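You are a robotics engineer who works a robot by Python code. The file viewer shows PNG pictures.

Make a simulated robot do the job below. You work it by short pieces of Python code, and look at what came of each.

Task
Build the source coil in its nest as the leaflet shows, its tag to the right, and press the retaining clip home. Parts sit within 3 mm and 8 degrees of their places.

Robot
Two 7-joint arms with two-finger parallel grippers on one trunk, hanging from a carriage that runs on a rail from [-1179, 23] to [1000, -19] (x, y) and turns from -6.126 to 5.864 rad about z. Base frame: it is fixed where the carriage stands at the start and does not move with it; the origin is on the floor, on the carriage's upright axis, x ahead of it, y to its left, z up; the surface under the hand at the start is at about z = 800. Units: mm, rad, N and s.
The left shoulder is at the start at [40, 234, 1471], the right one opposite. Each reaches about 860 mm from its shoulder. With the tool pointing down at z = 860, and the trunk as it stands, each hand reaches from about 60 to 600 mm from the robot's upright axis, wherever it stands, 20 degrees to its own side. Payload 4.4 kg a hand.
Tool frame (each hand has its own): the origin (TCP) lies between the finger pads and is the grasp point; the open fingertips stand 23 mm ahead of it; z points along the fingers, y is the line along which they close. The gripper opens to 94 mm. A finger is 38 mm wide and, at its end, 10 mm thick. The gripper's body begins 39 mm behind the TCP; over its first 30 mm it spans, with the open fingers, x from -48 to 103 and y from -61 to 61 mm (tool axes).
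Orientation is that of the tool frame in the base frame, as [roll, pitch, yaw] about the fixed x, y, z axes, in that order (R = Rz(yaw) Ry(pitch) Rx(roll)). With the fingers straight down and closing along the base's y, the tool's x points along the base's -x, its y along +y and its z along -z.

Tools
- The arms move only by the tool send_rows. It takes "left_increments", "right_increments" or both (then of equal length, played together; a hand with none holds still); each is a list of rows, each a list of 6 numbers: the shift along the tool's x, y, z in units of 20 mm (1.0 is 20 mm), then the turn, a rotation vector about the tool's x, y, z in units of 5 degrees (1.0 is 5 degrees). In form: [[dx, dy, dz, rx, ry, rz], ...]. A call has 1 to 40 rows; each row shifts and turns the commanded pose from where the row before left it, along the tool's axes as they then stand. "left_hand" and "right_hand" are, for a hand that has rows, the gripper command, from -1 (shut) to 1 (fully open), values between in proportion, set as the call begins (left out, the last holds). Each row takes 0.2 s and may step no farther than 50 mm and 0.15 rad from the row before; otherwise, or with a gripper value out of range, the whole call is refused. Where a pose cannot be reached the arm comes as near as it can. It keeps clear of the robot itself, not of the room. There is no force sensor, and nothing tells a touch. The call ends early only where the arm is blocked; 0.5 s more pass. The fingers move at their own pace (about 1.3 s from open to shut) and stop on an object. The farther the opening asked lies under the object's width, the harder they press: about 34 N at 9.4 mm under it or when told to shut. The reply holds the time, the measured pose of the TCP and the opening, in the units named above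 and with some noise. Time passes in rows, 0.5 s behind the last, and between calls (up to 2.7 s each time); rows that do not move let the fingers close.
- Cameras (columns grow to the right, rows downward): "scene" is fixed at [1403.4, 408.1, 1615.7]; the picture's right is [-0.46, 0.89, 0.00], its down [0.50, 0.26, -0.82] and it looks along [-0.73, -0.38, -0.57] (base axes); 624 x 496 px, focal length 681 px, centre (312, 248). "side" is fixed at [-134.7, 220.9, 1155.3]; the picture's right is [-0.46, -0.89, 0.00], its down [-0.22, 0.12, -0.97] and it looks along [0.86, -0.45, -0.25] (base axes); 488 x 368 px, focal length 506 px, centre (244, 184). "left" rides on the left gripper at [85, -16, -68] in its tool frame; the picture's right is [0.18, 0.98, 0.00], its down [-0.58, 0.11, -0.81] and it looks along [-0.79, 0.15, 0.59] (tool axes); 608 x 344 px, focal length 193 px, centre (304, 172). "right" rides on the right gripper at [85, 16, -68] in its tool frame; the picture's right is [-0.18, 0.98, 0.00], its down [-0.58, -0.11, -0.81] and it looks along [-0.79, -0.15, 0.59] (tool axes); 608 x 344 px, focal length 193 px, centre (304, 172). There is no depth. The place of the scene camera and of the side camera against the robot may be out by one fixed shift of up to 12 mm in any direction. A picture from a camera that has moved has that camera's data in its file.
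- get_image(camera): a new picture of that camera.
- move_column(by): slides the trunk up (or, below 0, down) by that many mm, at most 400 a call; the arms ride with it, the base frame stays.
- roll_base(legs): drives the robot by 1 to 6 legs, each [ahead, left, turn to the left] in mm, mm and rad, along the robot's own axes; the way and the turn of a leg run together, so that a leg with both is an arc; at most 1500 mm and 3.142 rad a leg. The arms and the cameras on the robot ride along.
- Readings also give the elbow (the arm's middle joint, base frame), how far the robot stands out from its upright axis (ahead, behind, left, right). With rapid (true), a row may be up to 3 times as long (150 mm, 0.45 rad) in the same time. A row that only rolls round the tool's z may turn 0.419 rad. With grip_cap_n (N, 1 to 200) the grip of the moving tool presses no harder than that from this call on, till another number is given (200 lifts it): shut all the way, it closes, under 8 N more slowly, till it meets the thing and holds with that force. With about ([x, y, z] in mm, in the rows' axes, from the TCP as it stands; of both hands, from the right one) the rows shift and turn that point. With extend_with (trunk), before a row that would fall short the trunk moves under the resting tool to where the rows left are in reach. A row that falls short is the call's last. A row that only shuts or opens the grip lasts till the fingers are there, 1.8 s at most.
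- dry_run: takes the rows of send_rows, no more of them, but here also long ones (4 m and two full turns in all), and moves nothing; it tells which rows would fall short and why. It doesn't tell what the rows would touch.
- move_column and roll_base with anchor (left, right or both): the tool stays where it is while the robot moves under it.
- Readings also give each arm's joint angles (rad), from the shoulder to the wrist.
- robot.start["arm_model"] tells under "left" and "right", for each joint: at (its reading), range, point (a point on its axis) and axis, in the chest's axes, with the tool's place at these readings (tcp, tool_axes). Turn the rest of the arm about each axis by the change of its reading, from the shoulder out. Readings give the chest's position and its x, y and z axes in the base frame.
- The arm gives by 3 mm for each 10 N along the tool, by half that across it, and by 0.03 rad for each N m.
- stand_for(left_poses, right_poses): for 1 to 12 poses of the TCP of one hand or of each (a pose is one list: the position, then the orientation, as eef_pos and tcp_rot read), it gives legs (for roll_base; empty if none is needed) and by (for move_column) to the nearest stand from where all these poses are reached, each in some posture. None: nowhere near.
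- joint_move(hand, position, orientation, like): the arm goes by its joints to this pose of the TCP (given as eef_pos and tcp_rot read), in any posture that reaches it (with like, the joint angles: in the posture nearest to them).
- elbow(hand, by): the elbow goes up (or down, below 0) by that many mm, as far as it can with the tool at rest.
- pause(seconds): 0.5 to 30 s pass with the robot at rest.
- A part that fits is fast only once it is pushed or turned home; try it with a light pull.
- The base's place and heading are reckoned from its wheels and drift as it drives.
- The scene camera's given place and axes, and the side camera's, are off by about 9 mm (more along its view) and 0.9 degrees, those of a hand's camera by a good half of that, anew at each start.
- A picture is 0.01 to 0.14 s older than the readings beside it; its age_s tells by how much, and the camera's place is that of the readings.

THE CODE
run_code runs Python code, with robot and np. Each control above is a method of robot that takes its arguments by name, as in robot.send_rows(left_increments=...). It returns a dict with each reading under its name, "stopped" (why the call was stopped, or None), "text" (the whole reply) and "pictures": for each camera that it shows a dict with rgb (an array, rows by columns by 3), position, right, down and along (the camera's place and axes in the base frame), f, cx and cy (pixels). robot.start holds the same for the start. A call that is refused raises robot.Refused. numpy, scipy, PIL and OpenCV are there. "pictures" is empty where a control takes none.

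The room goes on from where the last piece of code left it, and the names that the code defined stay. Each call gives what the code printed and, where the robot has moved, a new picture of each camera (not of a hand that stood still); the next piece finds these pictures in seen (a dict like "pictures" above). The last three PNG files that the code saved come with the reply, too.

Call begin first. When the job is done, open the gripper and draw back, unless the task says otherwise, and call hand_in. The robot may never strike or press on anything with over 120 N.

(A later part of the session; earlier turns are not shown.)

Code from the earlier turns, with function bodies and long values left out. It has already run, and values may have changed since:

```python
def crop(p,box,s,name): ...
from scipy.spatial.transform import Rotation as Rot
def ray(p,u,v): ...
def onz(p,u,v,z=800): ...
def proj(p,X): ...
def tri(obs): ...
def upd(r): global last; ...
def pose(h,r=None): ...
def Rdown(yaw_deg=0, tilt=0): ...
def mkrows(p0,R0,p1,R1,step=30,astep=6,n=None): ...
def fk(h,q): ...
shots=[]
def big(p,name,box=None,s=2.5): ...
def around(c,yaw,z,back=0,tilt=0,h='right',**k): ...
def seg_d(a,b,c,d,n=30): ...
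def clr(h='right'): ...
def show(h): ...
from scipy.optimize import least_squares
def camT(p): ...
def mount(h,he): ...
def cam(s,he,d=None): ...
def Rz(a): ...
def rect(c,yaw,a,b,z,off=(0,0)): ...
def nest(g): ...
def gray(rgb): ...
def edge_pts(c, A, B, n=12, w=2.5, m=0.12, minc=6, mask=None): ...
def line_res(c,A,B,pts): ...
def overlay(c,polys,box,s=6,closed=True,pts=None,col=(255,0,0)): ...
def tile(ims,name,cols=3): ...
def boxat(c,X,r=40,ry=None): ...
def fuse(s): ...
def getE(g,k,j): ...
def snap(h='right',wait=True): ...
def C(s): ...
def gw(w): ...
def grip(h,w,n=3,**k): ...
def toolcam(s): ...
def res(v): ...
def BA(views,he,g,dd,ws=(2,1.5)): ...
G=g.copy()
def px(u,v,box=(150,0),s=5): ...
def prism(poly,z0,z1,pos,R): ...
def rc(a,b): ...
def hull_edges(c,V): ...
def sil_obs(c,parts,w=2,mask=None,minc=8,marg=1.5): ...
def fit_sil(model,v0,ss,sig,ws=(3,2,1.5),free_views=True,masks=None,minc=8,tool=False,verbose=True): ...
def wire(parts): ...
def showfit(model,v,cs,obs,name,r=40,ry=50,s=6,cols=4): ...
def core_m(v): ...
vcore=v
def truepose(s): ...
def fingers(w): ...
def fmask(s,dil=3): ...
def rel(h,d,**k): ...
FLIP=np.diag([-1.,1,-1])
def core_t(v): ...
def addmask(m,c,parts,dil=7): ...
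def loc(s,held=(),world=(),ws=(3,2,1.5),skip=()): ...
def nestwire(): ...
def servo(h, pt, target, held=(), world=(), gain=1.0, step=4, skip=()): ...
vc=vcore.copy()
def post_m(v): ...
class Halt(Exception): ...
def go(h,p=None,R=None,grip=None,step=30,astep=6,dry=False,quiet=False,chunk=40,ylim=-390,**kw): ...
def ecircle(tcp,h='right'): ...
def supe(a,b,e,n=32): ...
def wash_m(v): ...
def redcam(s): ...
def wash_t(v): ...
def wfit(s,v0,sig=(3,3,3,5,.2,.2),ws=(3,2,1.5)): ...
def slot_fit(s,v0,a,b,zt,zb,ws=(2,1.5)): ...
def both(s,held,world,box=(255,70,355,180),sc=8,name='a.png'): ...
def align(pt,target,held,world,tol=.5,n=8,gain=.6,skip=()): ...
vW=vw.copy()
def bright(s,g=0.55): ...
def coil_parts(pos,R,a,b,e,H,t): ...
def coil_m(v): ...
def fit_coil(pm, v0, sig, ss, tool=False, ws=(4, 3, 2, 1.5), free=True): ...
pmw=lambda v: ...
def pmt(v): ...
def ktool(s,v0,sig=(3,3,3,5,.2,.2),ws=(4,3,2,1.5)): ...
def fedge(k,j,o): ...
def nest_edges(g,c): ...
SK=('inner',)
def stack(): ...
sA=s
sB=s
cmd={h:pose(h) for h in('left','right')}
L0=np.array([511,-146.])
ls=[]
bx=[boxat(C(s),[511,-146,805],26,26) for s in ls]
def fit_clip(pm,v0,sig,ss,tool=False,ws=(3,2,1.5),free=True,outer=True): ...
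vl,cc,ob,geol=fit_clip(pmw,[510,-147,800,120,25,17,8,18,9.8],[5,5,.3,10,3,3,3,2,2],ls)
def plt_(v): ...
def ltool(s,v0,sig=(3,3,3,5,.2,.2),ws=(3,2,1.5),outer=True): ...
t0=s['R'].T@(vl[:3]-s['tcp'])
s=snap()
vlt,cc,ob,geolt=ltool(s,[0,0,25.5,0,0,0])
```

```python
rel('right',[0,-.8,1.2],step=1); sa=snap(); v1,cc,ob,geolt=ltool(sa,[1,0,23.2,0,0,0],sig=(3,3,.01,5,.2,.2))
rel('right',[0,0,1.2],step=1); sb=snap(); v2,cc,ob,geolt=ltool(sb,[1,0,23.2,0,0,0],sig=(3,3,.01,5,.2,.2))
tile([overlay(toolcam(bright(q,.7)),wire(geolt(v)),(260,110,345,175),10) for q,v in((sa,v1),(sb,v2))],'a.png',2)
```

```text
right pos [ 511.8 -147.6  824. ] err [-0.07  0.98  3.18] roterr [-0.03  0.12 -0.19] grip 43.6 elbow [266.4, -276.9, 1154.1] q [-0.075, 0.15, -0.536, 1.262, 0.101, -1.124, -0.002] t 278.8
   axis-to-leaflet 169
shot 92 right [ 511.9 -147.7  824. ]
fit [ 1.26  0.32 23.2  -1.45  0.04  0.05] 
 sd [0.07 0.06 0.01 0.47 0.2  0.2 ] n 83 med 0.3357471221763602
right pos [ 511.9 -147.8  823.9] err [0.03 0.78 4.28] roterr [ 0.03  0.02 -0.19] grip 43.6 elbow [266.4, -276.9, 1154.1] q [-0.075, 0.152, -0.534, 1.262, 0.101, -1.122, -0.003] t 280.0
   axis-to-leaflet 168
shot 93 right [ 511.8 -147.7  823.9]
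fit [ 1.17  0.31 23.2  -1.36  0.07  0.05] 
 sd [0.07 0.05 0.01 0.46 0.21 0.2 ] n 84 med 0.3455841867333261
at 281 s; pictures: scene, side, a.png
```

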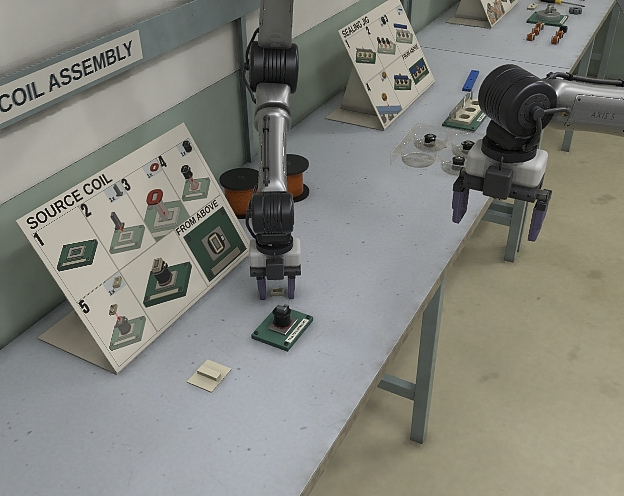

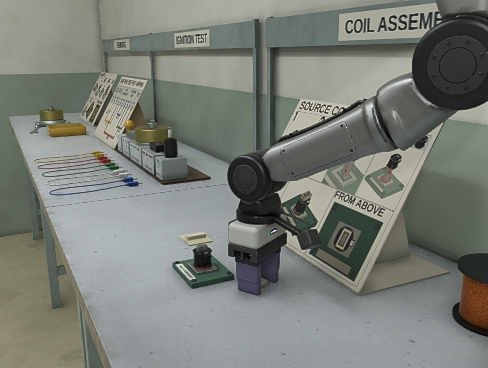

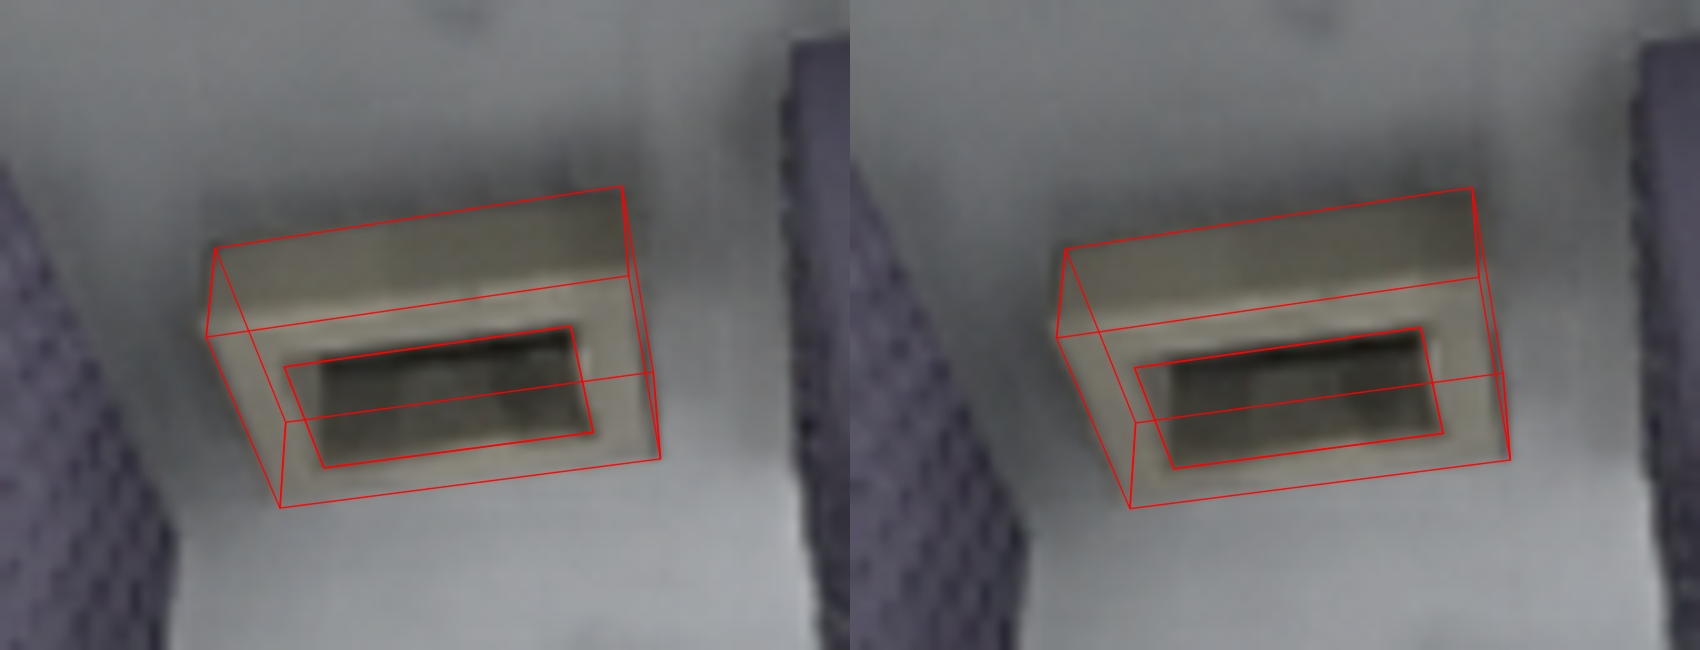

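```python
rel('right',[0,0,-2],step=1); s=snap(); v1,cc,ob,geolt=ltool(s,[1,0,23.2,0,0,0],sig=(3,3,.01,5,.2,.2))
grip('right',0,n=8,grip_cap_n=30); s1=snap()
rel('right',[0,0,-25],step=4); s2=snap()
vlt2,cc,ob,geolt=ltool(s2,[v1[0],0,23.2,0,0,0],sig=(2,2,.01,4,.3,1),ws=(2,1.5))
tile([overlay(toolcam(bright(q,.7)),[],(265,110,345,175),8) for q in(s,s1,s2)]+[overlay(toolcam(bright(s2,.7)),wire(geolt(vlt2)),(265,110,345,175),8,pts=[q for o in ob[0] for q in o[3]])],'a.png',2)
```

```text
right pos [ 512.6 -148.6  823. ] err [ 0.73 -0.02  1.38] roterr [-0.03  0.12 -0.19] grip 43.6 elbow [265.6, -281.1, 1157.4] q [-0.077, 0.152, -0.534, 1.265, 0.101, -1.124, -0.002] t 281.4
   axis-to-leaflet 168
shot 94 right [ 512.7 -148.6  823. ]
fit [-0.12  0.35 23.2  -0.89 -0.02  0.09] 
 sd [0.08 0.06 0.01 0.51 0.2  0.22] n 74 med 0.3772102852901587
grip 25.3
shot 95 right [ 512.7 -148.6  823. ]
right pos [ 512.4 -146.   847.3] err [0.53 2.58 0.68] roterr [-0.03  0.12 -0.19] grip 25.3 elbow [255.9, -286.6, 1155.2] q [-0.101, 0.171, -0.531, 1.375, 0.101, -1.206, 0.005] t 286.9
   axis-to-leaflet 171
shot 96 right [ 512.6 -146.3  847.3]
fit [ 0.16  0.54 23.2  -2.7  -0.02  3.21] 
 sd [0.06 0.18 0.01 1.11 0.28 1.11] n 53 med 0.15333473545361412
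at 288 s; pictures: scene, right, side, a.png
```

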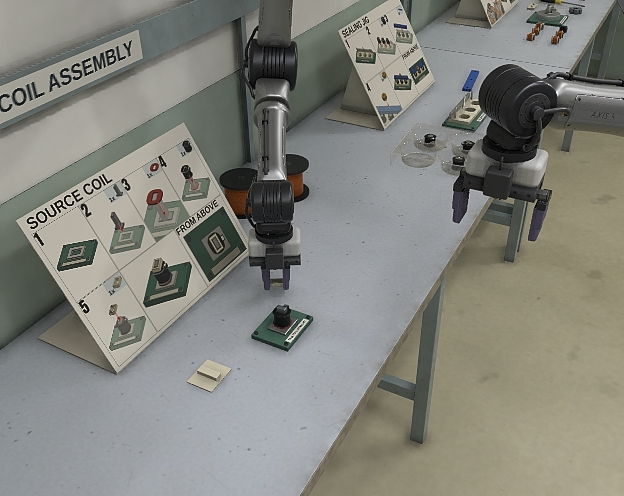

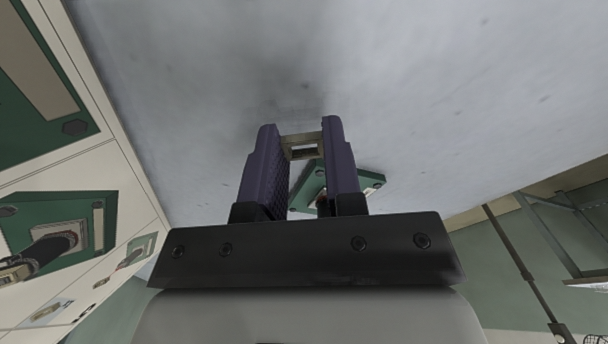

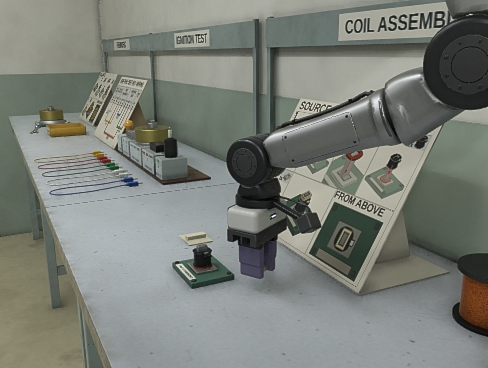

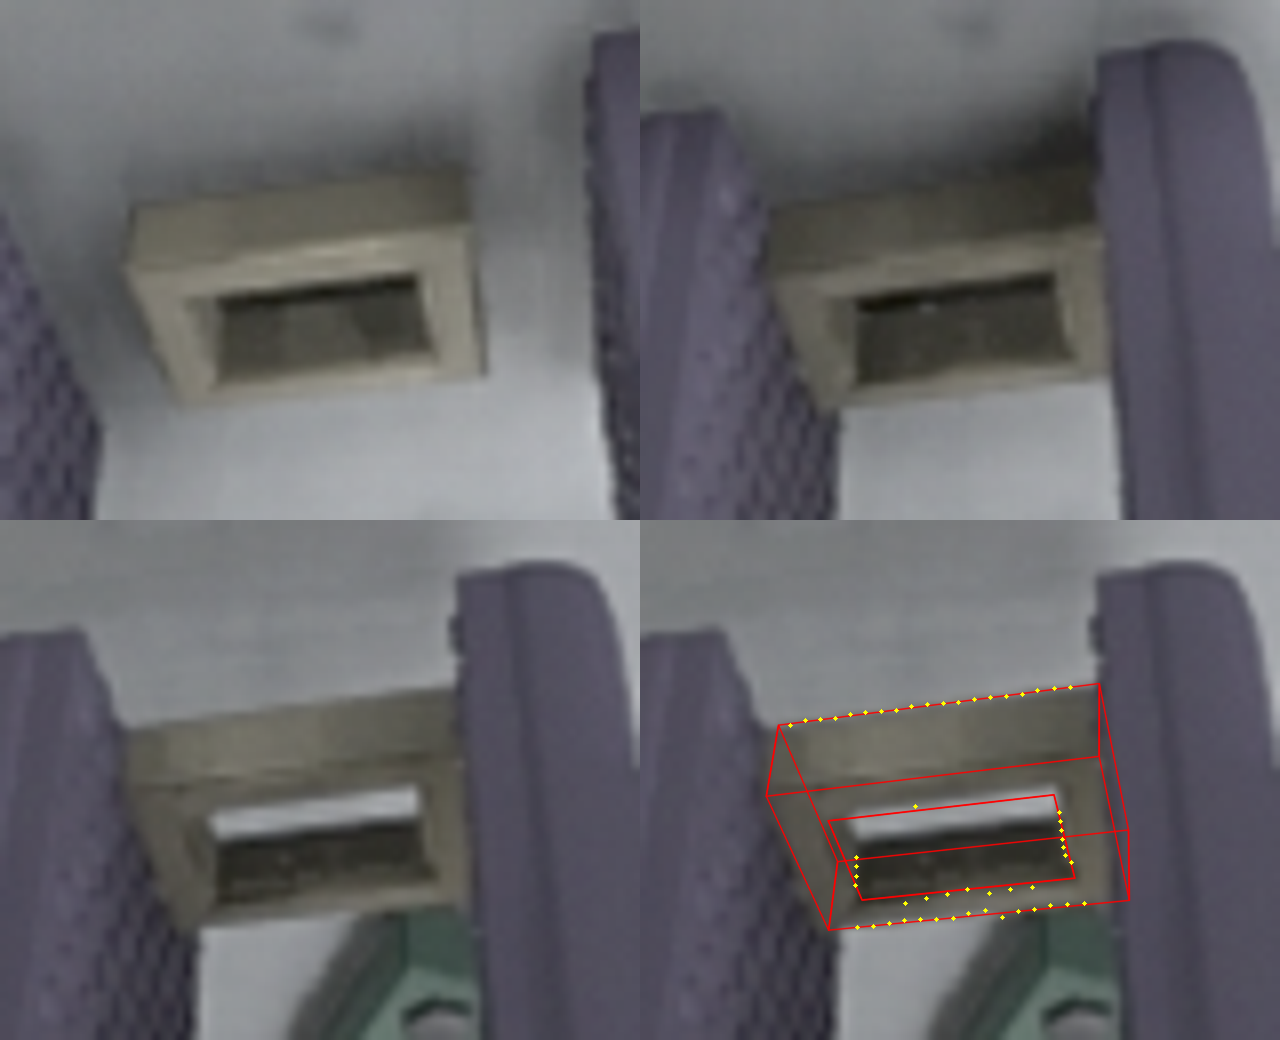

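```python
def clipedges(s,xc=0.3,H=7.6,zb=23.2):
    c=toolcam(s); out=[]
    for nm,x,z in(('near-bottom',8.2,zb),('slit near top',4.8,zb-H),('slit far bottom',-4.8,zb),('far top',-8.2,zb-H)):
        pts=edge_pts(c,np.array([xc+x,-6,z]),np.array([xc+x,6,z]),n=9,w=2,m=0,minc=8)
        X=np.array([onz(c,*q,z) for q in pts])
        if len(X)>3: k=np.polyfit(X[:,1],X[:,0],1); print(nm,'x %.2f'%k[1],'-> xc %.2f'%(k[1]-x),'slope deg %.1f'%np.degrees(k[0]),len(X))
clipedges(s2)
go('right',cmd['right'][0]+[0,0,48],step=10,quiet=True)
go('right',[545,-110,895],Rdown(-1.3),step=12); s=snap(); clipedges(s)
tile([overlay(toolcam(bright(s,.7)),[],(265,110,345,175),10)],'a.png',1)
```

```text
near-bottom x 8.38 -> xc 0.18 slope deg -0.9 9
slit far bottom x -5.24 -> xc -0.44 slope deg 0.0 9
far top x -7.79 -> xc 0.41 slope deg -1.9 8
right pos [ 544.9 -110.8  896.1] err [-0.1 -0.8  1.1] roterr [-0.14  0.23 -0.34] grip 25.3 elbow [257.7, -231.0, 1152.2] q [-0.105, 0.003, -0.38, 1.473, -0.037, -1.377, 0.412] t 290.6
   axis-to-leaflet 220
shot 97 right [ 544.8 -110.3  896.1]
near-bottom x 8.40 -> xc 0.20 slope deg -0.5 9
slit far bottom x -5.07 -> xc -0.27 slope deg 0.6 9
far top x -7.75 -> xc 0.45 slope deg -1.3 6
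at 291 s; pictures: scene, right, side, a.png
```

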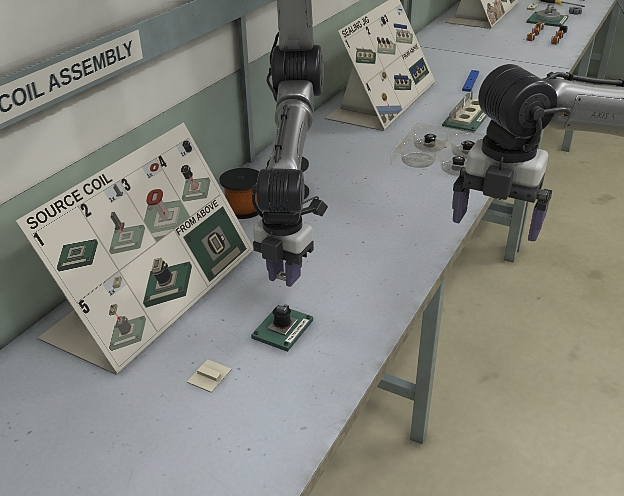

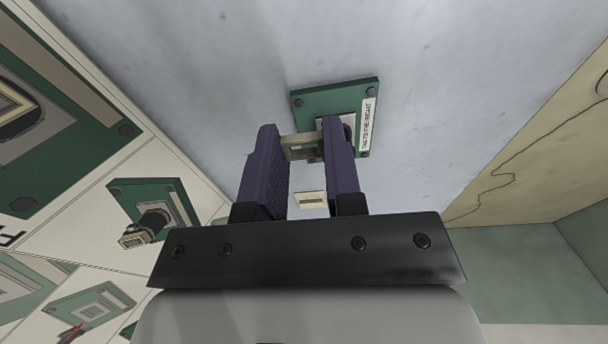

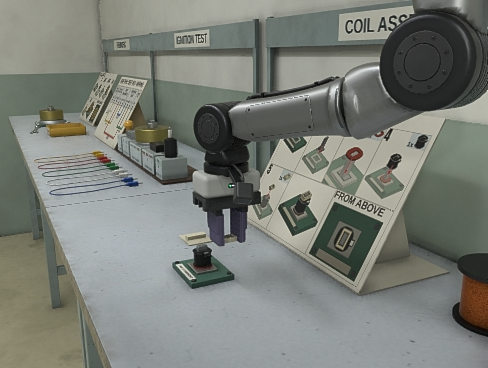

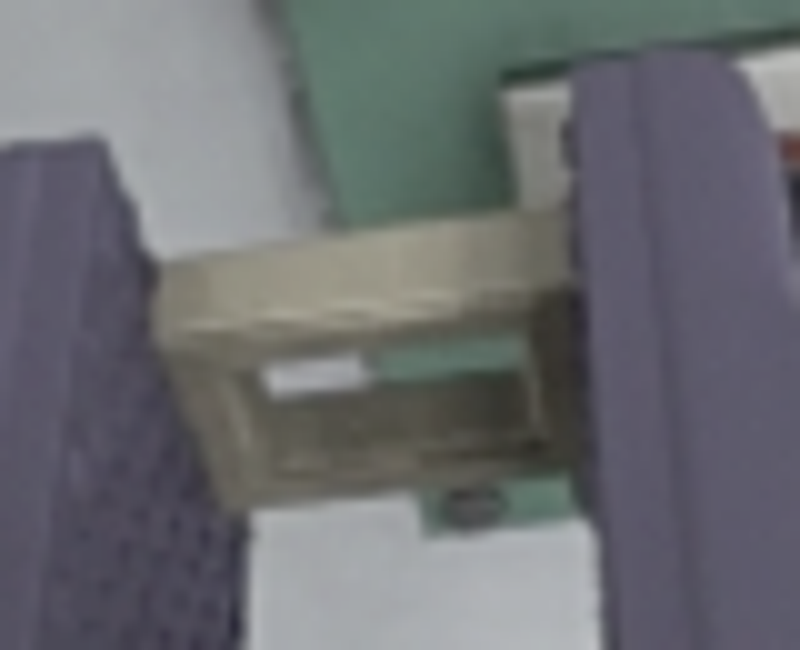

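```python
POST=np.array([599.15,-87.15,850.4]); vc[:2]=POST[:2]; vc[9]=41.3; vW[2]=814.3
lp=np.array([.1,0,23.2]); vlt2=np.r_[lp,0,0,0]; held=geolt(vlt2)[:1]; Rl=Rdown(-1.3)
go('right',POST+[0,0,24]-Rl@lp,Rl,step=10)
s=snap(); p,R=loc(s,held,stack(),skip=SK); print(p+R@lp-POST); sD=s
def ptop(v):
    x,y,yaw,H=v; return [prism(rc(vcore[7],vcore[8]),32.5,H-1,np.array([x,y,G[3]]),Rz(yaw))]
tile([overlay(C(bright(q,.7)),wire(ptop([POST[0],POST[1],88.7,41.3]))+[rect(POST,88.7,14.7,6.5,POST[2])],boxat(C(q),POST-[0,0,4],24,24),13) for q in(sA,sB,sD)]+[overlay(C(bright(q,.7)),[],boxat(C(q),POST-[0,0,4],24,24),13) for q in(sA,sB,sD)],'a.png',3)
```

```text
right pos [600.8 -87.3 897.2] err [ 1.55 -0.15 -0.4 ] roterr [ 0.04  0.06 -0.11] grip 25.3 elbow [311.5, -205.7, 1157.1] q [0.04, -0.056, -0.377, 1.309, -0.037, -1.37, 0.41] t 292.8
   axis-to-leaflet 230
shot 98 right [601.2 -87.2 897.7]
loc [-0.71 -0.28 -0.37  0.01 -0.01 -0.01] n 96 med 0.08
[ 0.92 -0.99 24.  ]
at 293 s; pictures: scene, right, side, a.png
```

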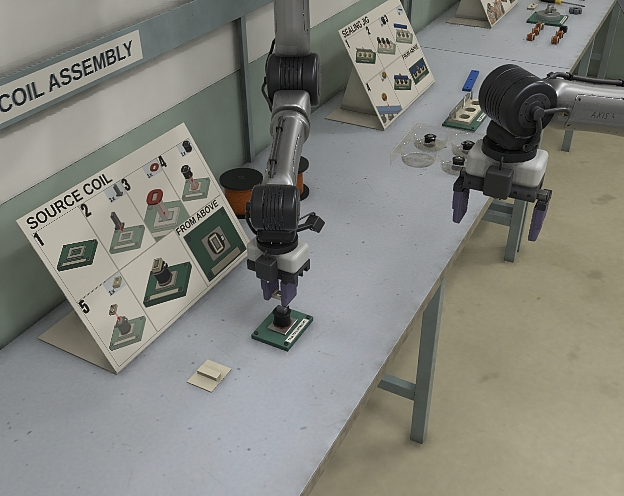

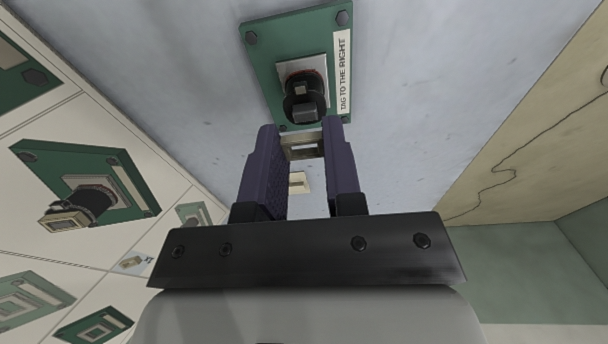

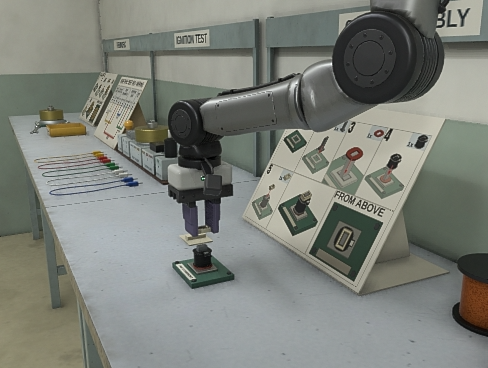

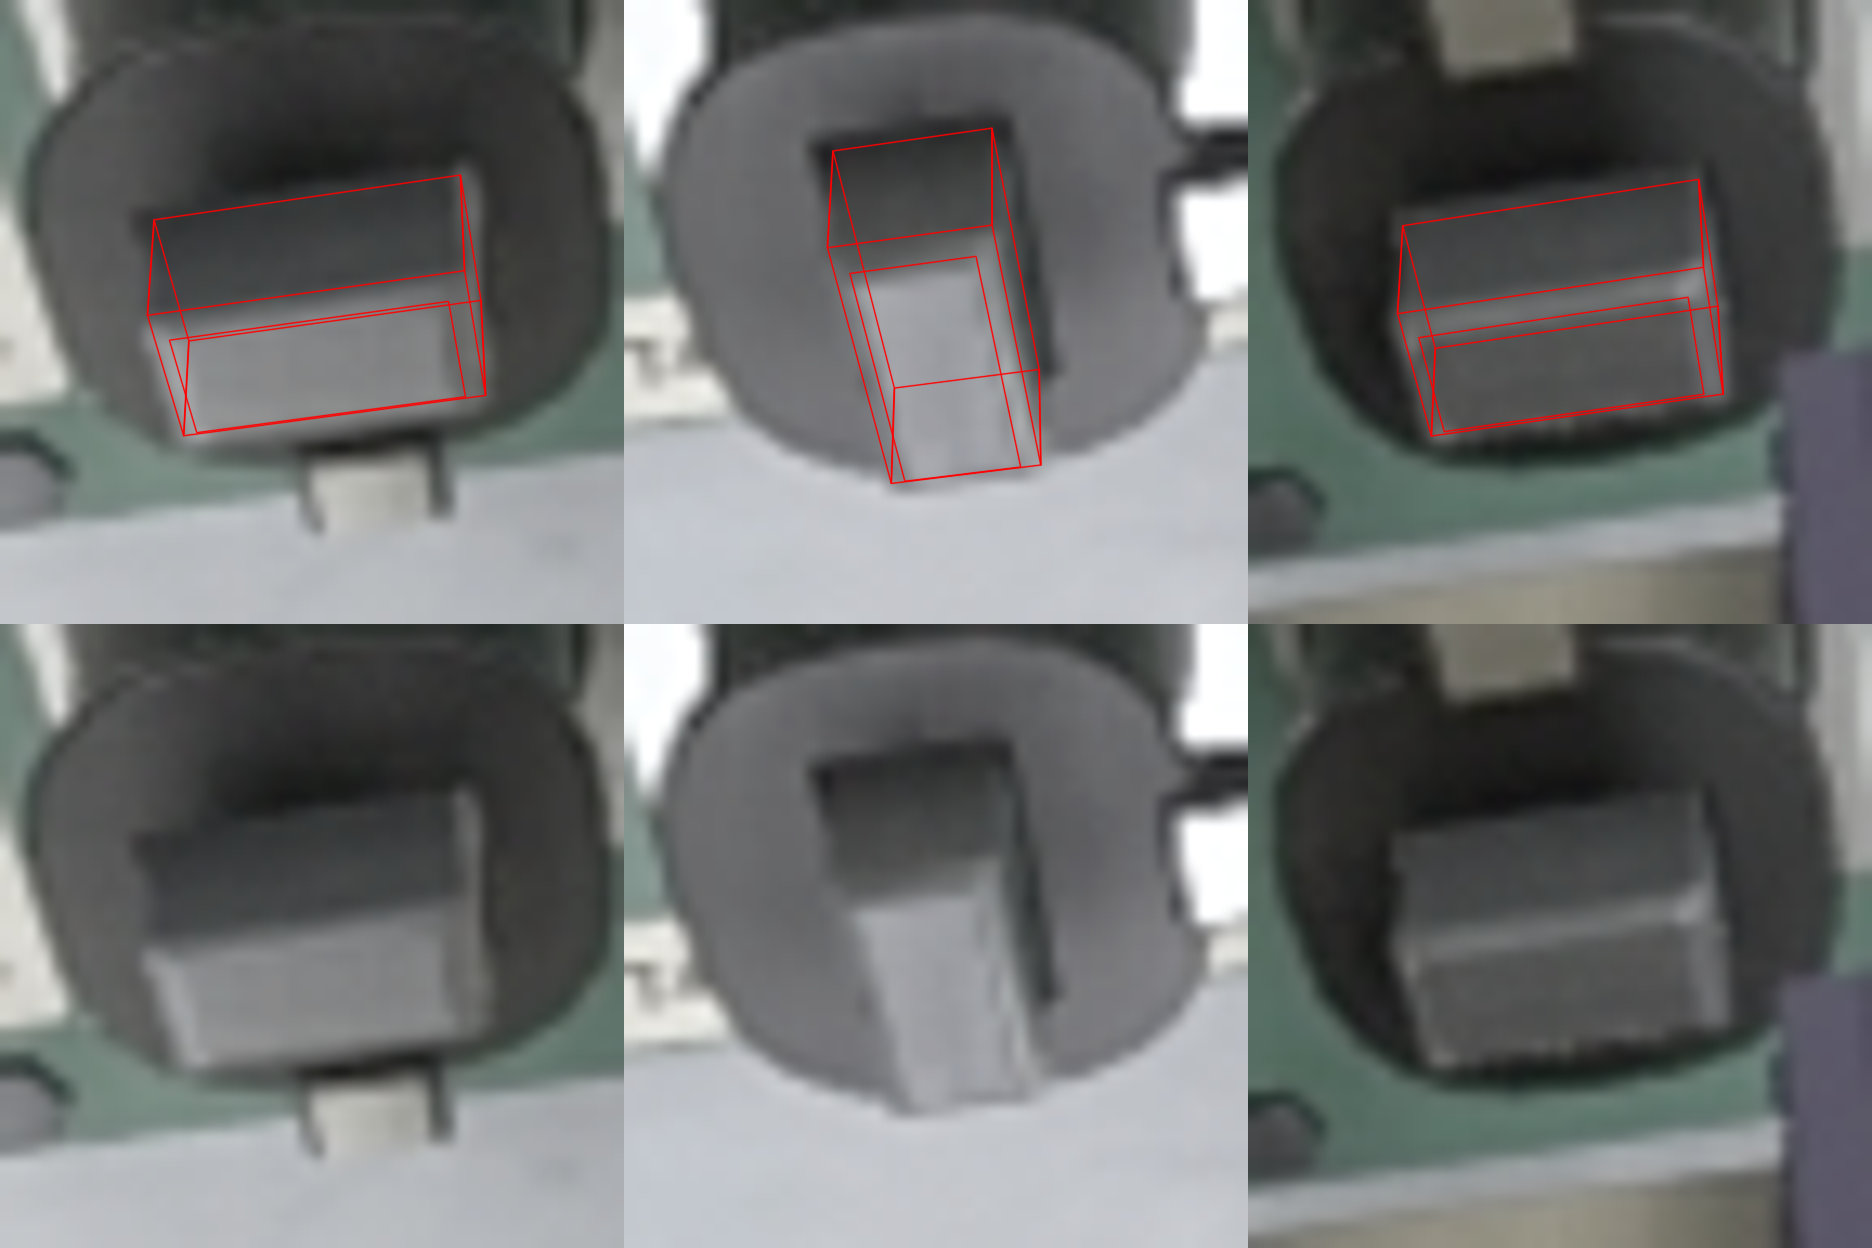

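```python
POST[2]=850.9; vc[9]=41.8
s,p,R=servo('right',lp,POST+[0,0,6],held,stack(),gain=.7,step=3,skip=SK)
s,ok=align(lp,POST+[0,0,1.3],held,stack(),tol=.4,skip=SK,n=10)
s_a=s
if ok: s,p,R=servo('right',lp,POST+[0,0,-2.5],held,stack(),gain=.3,step=1,skip=SK)
tile([overlay(toolcam(bright(q,.7)),[],(260,90,350,175),10) for q in(s_a,s)],'a.png',2); clipedges(s)
```

```text
shot 99 right [600.  -85.9 881.1]
loc [-0.29 -0.27 -0.92 -0.   -0.   -0.01] n 90 med 0.09
  off [0.36 1.12 0.2 ] rot [ 0.    0.14 -0.17] cmd-true [-1.07 -0.42 -0.2 ]
shot 100 right [600.2 -86.2 874.9]
loc [-0.1  -0.6   0.6  -0.03 -0.01 -0.02] n 90 med 0.11
  off [0.46 1.02 0.51] rot [ 0.01  0.14 -0.16] cmd-true [-1.38 -0.99 -0.7 ]
shot 101 right [600.5 -86.  876.3]
loc [-0.51 -0.1  -1.22 -0.01  0.01 -0.03] n 90 med 0.09
  off [ 0.45  1.   -0.52] rot [ 0.01  0.09 -0.17] cmd-true [-1.62 -1.58 -0.18]
shot 102 right [598.5 -87.5 875.6]
loc [ 0.56  0.19  0.28 -0.02 -0.01  0.02] n 87 med 0.09
  off [-0.49  0.57  0.48] rot [ 0.    0.11 -0.13] cmd-true [-0.97 -1.76 -0.66]
shot 103 right [599.5 -88.7 876.8]
loc [-0.04  0.12 -0.3  -0.02  0.02  0.02] n 88 med 0.10
  off [ 0.09 -0.39  0.39] rot [-0.    0.15 -0.11] cmd-true [-1.26 -1.14 -1.05]
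shot 104 right [598.8 -86.4 871.1]
loc [ 0.68 -1.13 -0.1  -0.02  0.    0.03] n 86 med 0.10
  off [-0.43  0.32 -0.67] rot [ 0.01  0.06 -0.12] cmd-true [-0.74 -1.73 -0.38]
near-bottom x 8.50 -> xc 0.30 slope deg -0.0 9
slit near top x 5.42 -> xc 0.62 slope deg 0.6 8
far top x -7.64 -> xc 0.56 slope deg 0.2 9
at 302 s; pictures: scene, right, side, a.png
```

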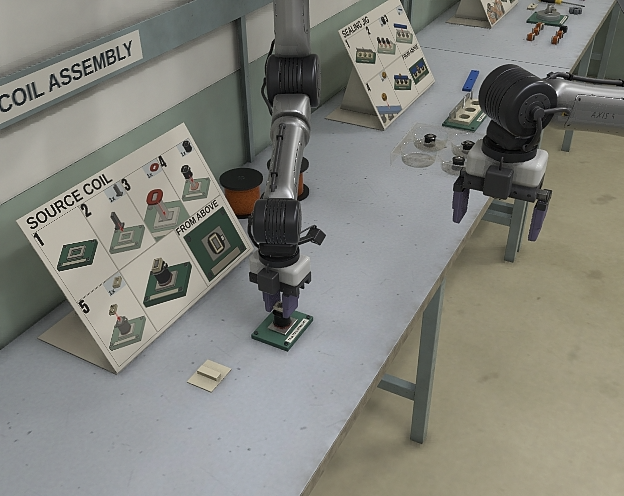

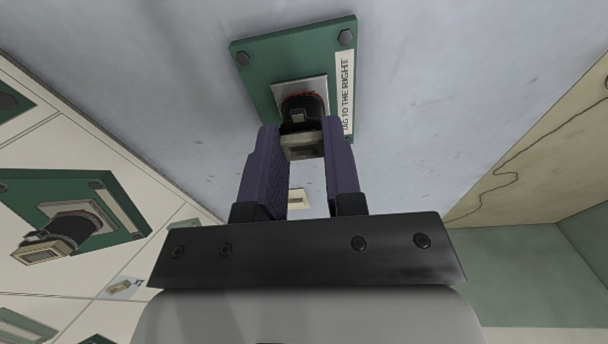

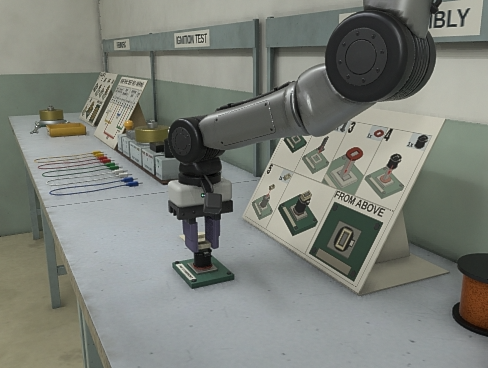

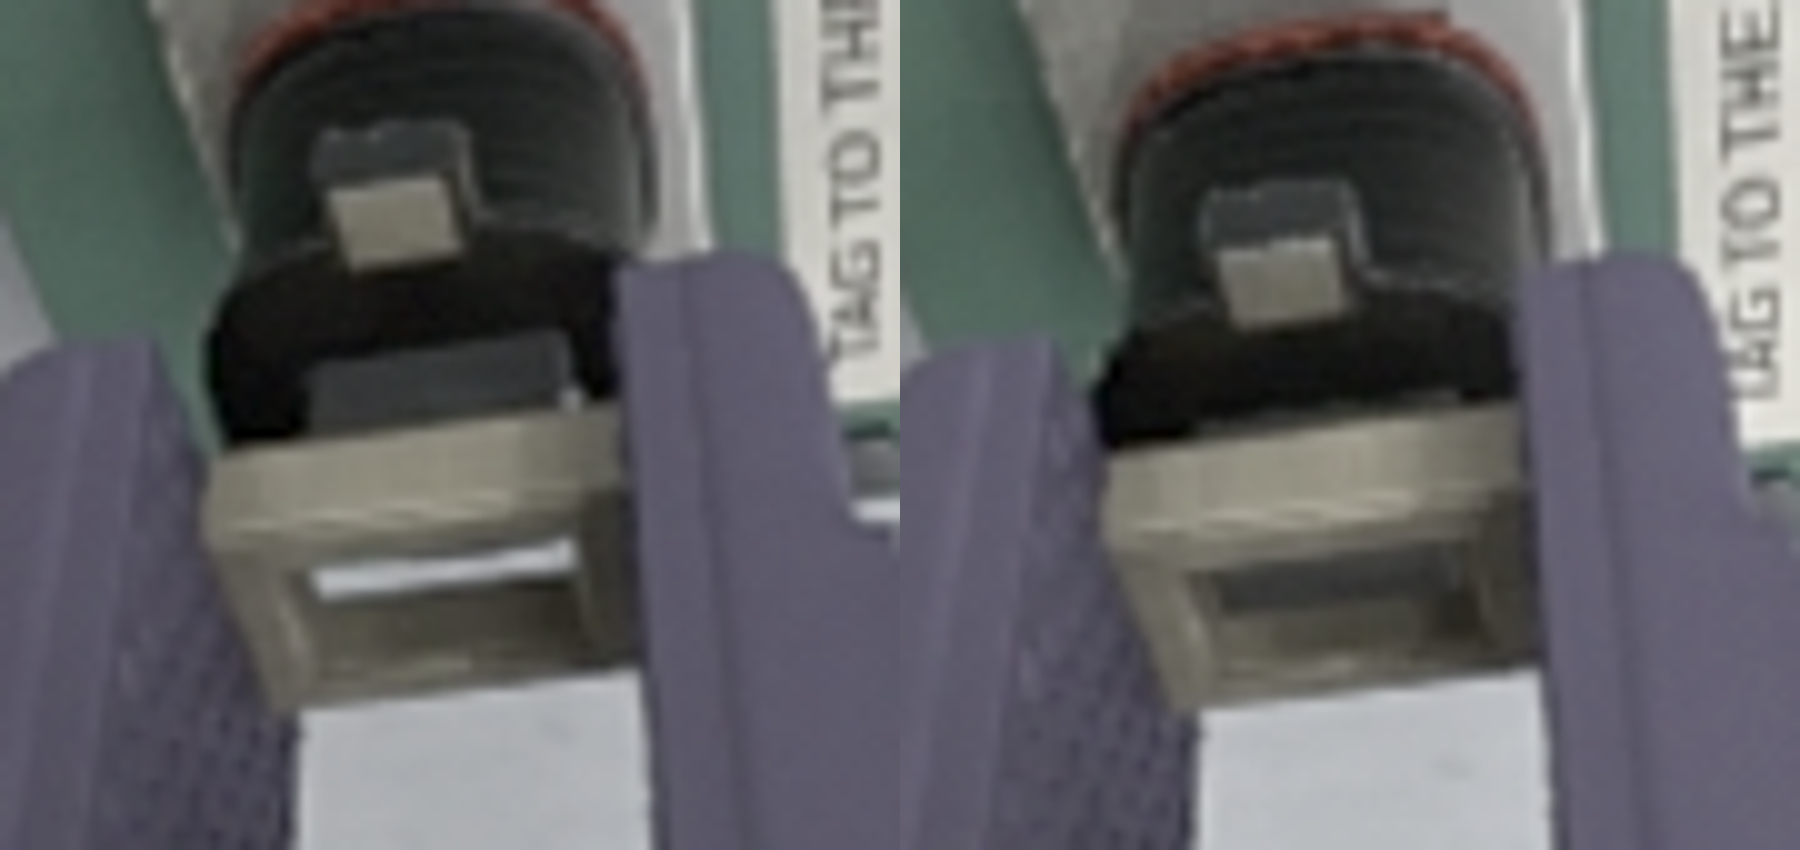

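```python
def push(dz,pt,held,world,xy=None,gain=.3,step=1):
    s=[q for q in shots if q['cam']=='right'][-1]; p,R=truepose(s); e=np.zeros(3)
    if xy is not None: e[:2]=(np.array(xy)[:2]-(p+R@pt)[:2])*gain
    go('right',cmd['right'][0]+e+[0,0,-dz],step=step,quiet=True)
    s=snap(); p,R=loc(s,held,world,skip=SK); q=p+R@pt
    print('   point',q-[POST[0],POST[1],0],'lag',(p-cmd['right'][0])[2],'grip',s['grip'],'rot',np.degrees(Rot.from_matrix(R@cmd['right'][1].T).as_rotvec())); return s,q
ims=[]
for i in range(4):
    s,q=push(2,lp,held,stack(),POST); ims.append(overlay(toolcam(bright(s,.7)),[],(260,90,350,175),7))
tile(ims,'a.png',2)
```

```text
shot 105 right [599.5 -87.7 870.5]
loc [ 0.04 -0.11 -0.17 -0.01 -0.01  0.  ] n 87 med 0.11
   point [  0.09  -0.38 846.53] lag 1.1851966527847253 grip 25.3 rot [ 0.    0.15 -0.14]
shot 106 right [599.6 -87.6 867.9]
loc [-0.02 -0.89 -0.72 -0.03 -0.    0.02] n 84 med 0.09
   point [ -0.03  -0.22 844.07] lag 0.7199320778398715 grip 25.3 rot [ 0.01  0.09 -0.16]
shot 107 right [599.9 -87.3 866.2]
loc [-0.3  -0.14 -0.21 -0.05  0.02  0.01] n 86 med 0.10
   point [ -0.01  -0.16 842.34] lag 0.9976466603161498 grip 25.3 rot [-0.05  0.13 -0.17]
shot 108 right [600.1 -87.1 866.5]
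loc [-0.35 -0.12 -0.08 -0.04  0.02  0.04] n 85 med 0.09
   point [  0.1    0.12 842.75] lag 3.3993139027187453 grip 25.3 rot [ 0.06  0.21 -0.13]
at 308 s; pictures: scene, right, side, a.png
```

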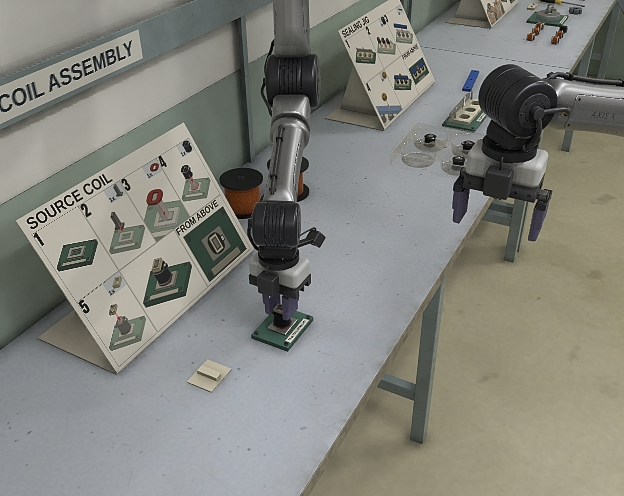

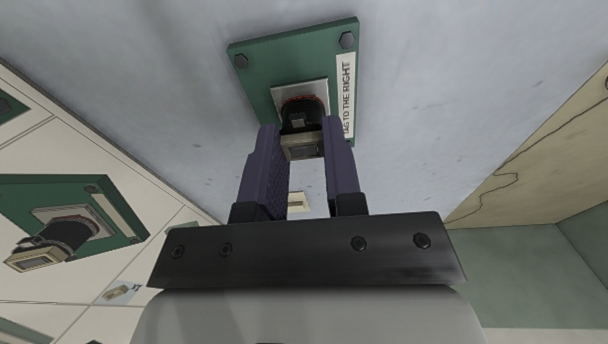

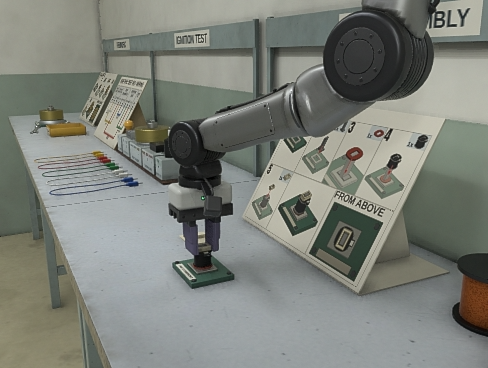

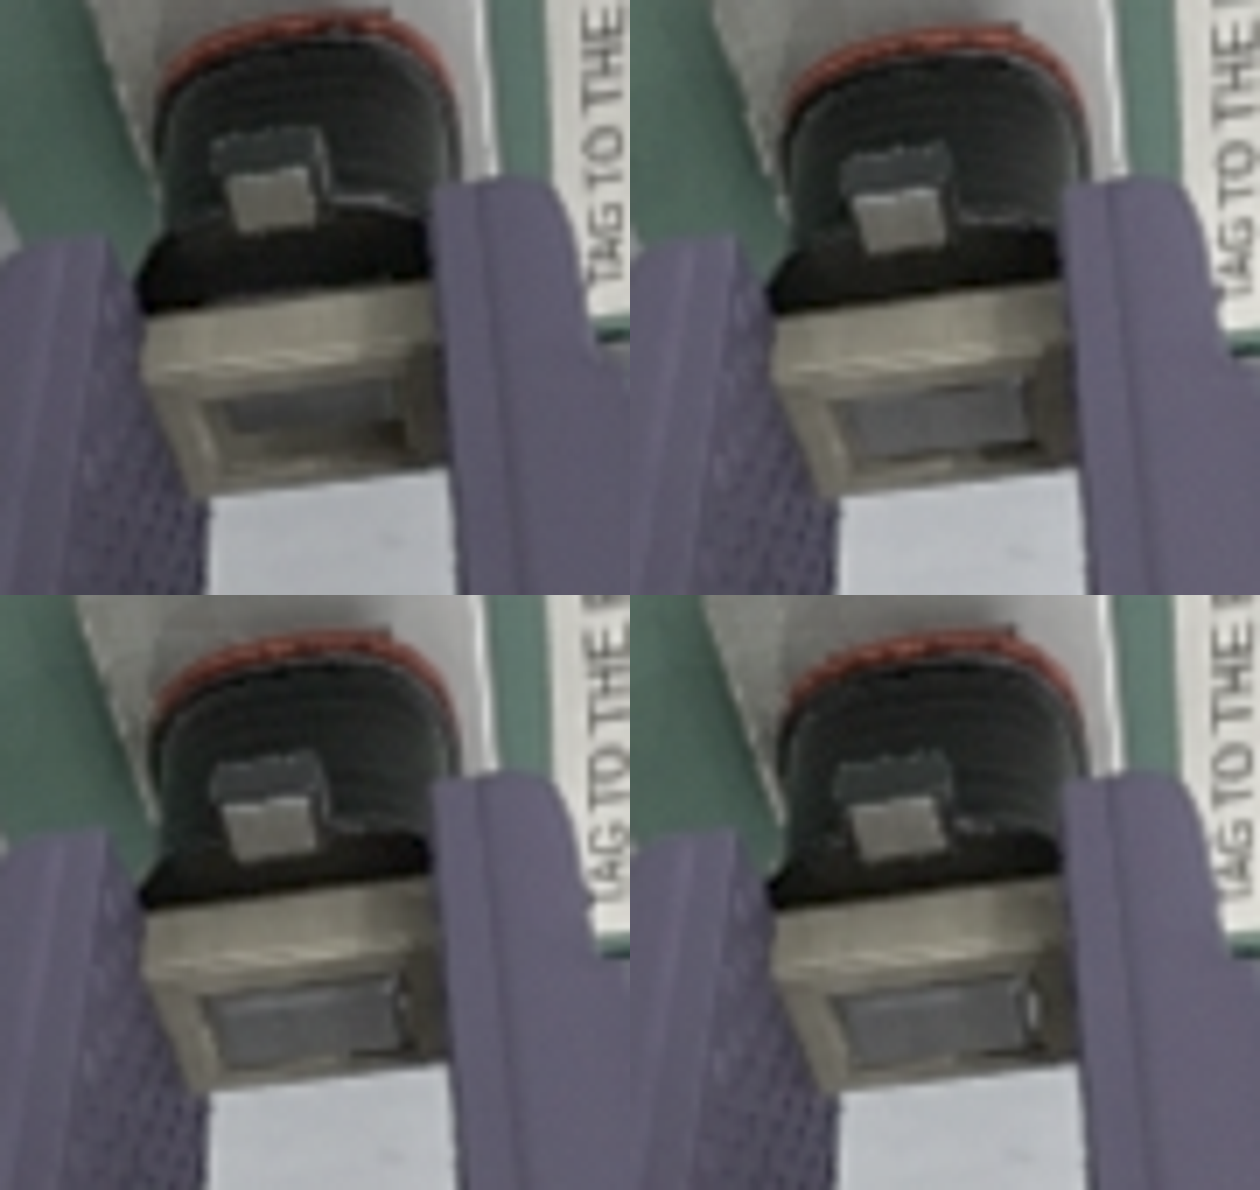

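```python
ims=[]
for i in range(3):
    s,q=push(2,lp,held,stack()); ims.append(overlay(toolcam(bright(s,.7)),[],(260,90,350,175),7))
tile(ims,'a.png',3)
```

```text
shot 109 right [600.3 -86.9 866.4]
loc [-0.29 -0.08 -0.05 -0.01 -0.02  0.07] n 85 med 0.12
   point [  0.39   0.3  842.72] lag 5.368465968954183 grip 25.3 rot [-0.08  0.18 -0.17]
shot 110 right [599.6 -86.5 866. ]
loc [ 0.42 -0.12  0.19 -0.01 -0.02  0.05] n 85 med 0.08
   point [  0.62   0.39 842.66] lag 7.311132543372651 grip 25.3 rot [-0.11  0.23 -0.18]
shot 111 right [599.7 -86.4 865.8]
loc [ 0.5  -0.18  0.23 -0.01 -0.03  0.02] n 85 med 0.10
   point [  0.79   0.47 842.52] lag 9.176929693787429 grip 25.3 rot [-0.04  0.34 -0.13]
at 311 s; pictures: scene, side, a.png
```

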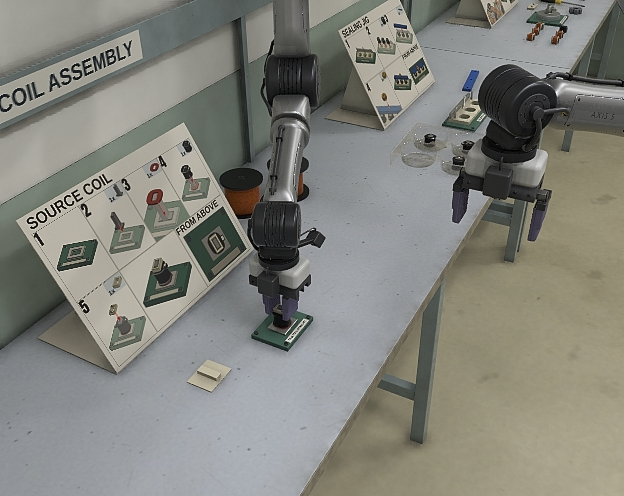

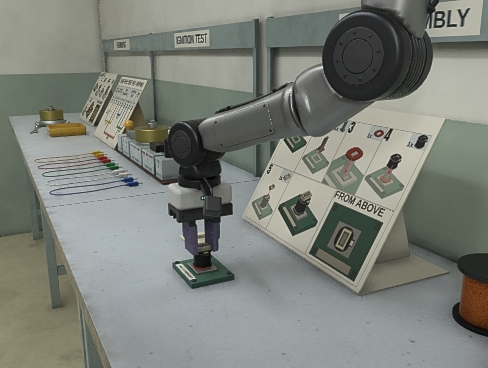

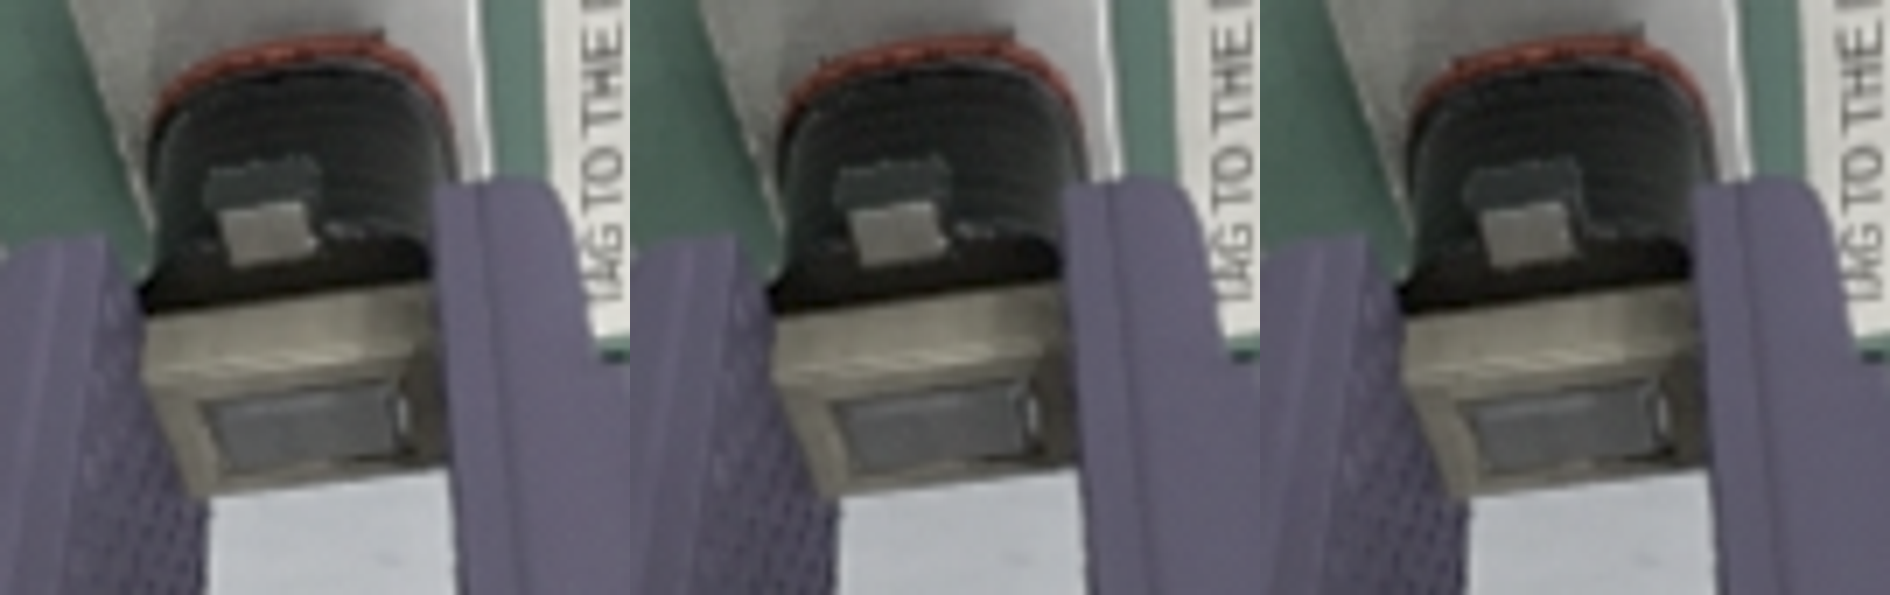

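```python
ims=[]
s,q=push(-8.0,lp,held,stack(),step=2); ims.append(overlay(toolcam(bright(s,.7)),[],(260,75,350,175),7)); t0_=s
s,q=push(-2.2,lp,held,stack()); ims.append(overlay(toolcam(bright(s,.7)),[],(260,75,350,175),7)); t1_=s
tile(ims,'a.png',2)
```

```text
shot 112 right [599.3 -86.8 866. ]
loc [ 0.26 -0.46 -0.14 -0.03 -0.    0.02] n 85 med 0.10
   point [  0.4    0.14 842.7 ] lag 1.3564733769251234 grip 25.3 rot [ 0.07 -0.02 -0.11]
shot 113 right [600.2 -87.7 867.3]
loc [-0.56  0.4   0.06 -0.02  0.01  0.04] n 84 med 0.11
   point [ -0.25  -0.08 843.3 ] lag -0.24943338039599894 grip 25.3 rot [ 0.31  0.   -0.1 ]
at 314 s; pictures: scene, side, a.png
```

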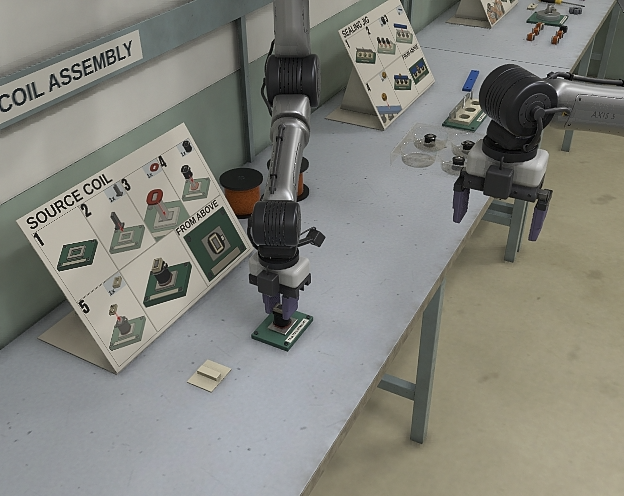

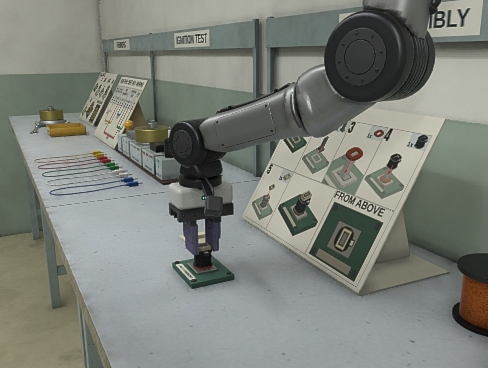

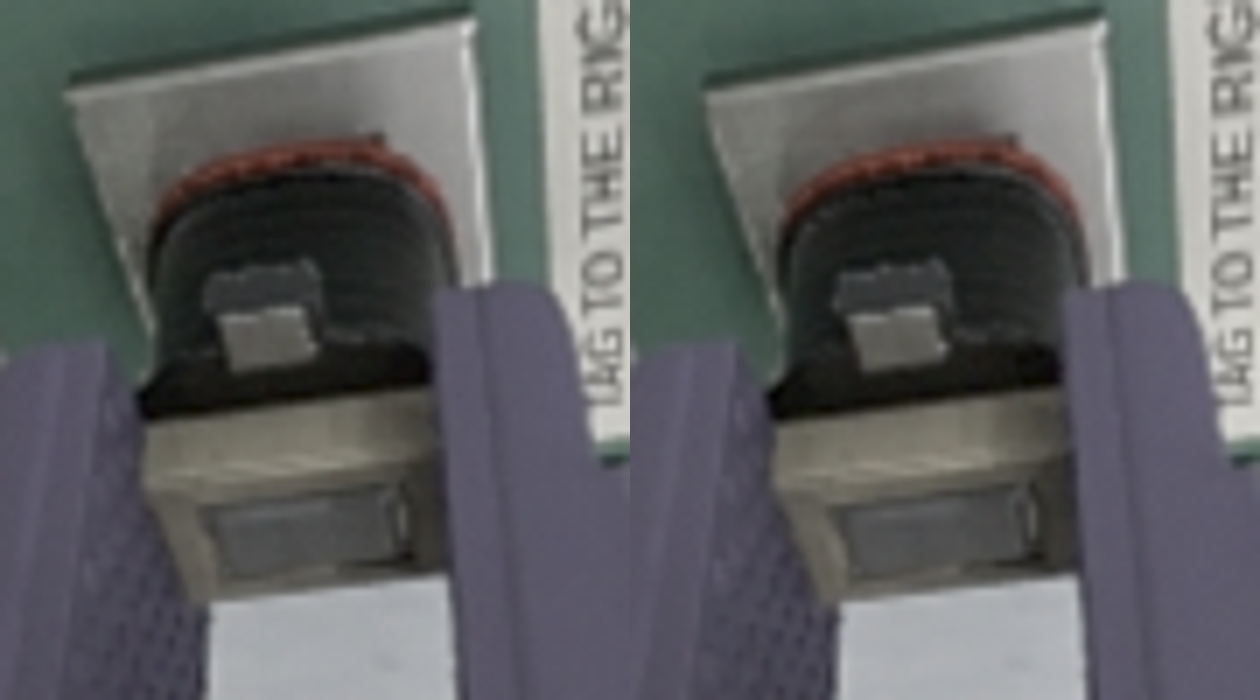

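```python
s,q=push(-1.8,lp,held,stack()); t2_=s
tile([overlay(toolcam(bright(q,.7)),[],(260,70,350,175),9) for q in(t0_,t2_)],'a.png',2)
```

```text
shot 114 right [599.5 -87.4 869.2]
loc [-0.2   0.17 -0.19 -0.01 -0.01  0.01] n 84 med 0.08
   point [ -0.35  -0.09 845.59] lag 0.23893466291031018 grip 25.3 rot [ 0.27 -0.03 -0.1 ]
at 315 s; pictures: scene, side, a.png
```

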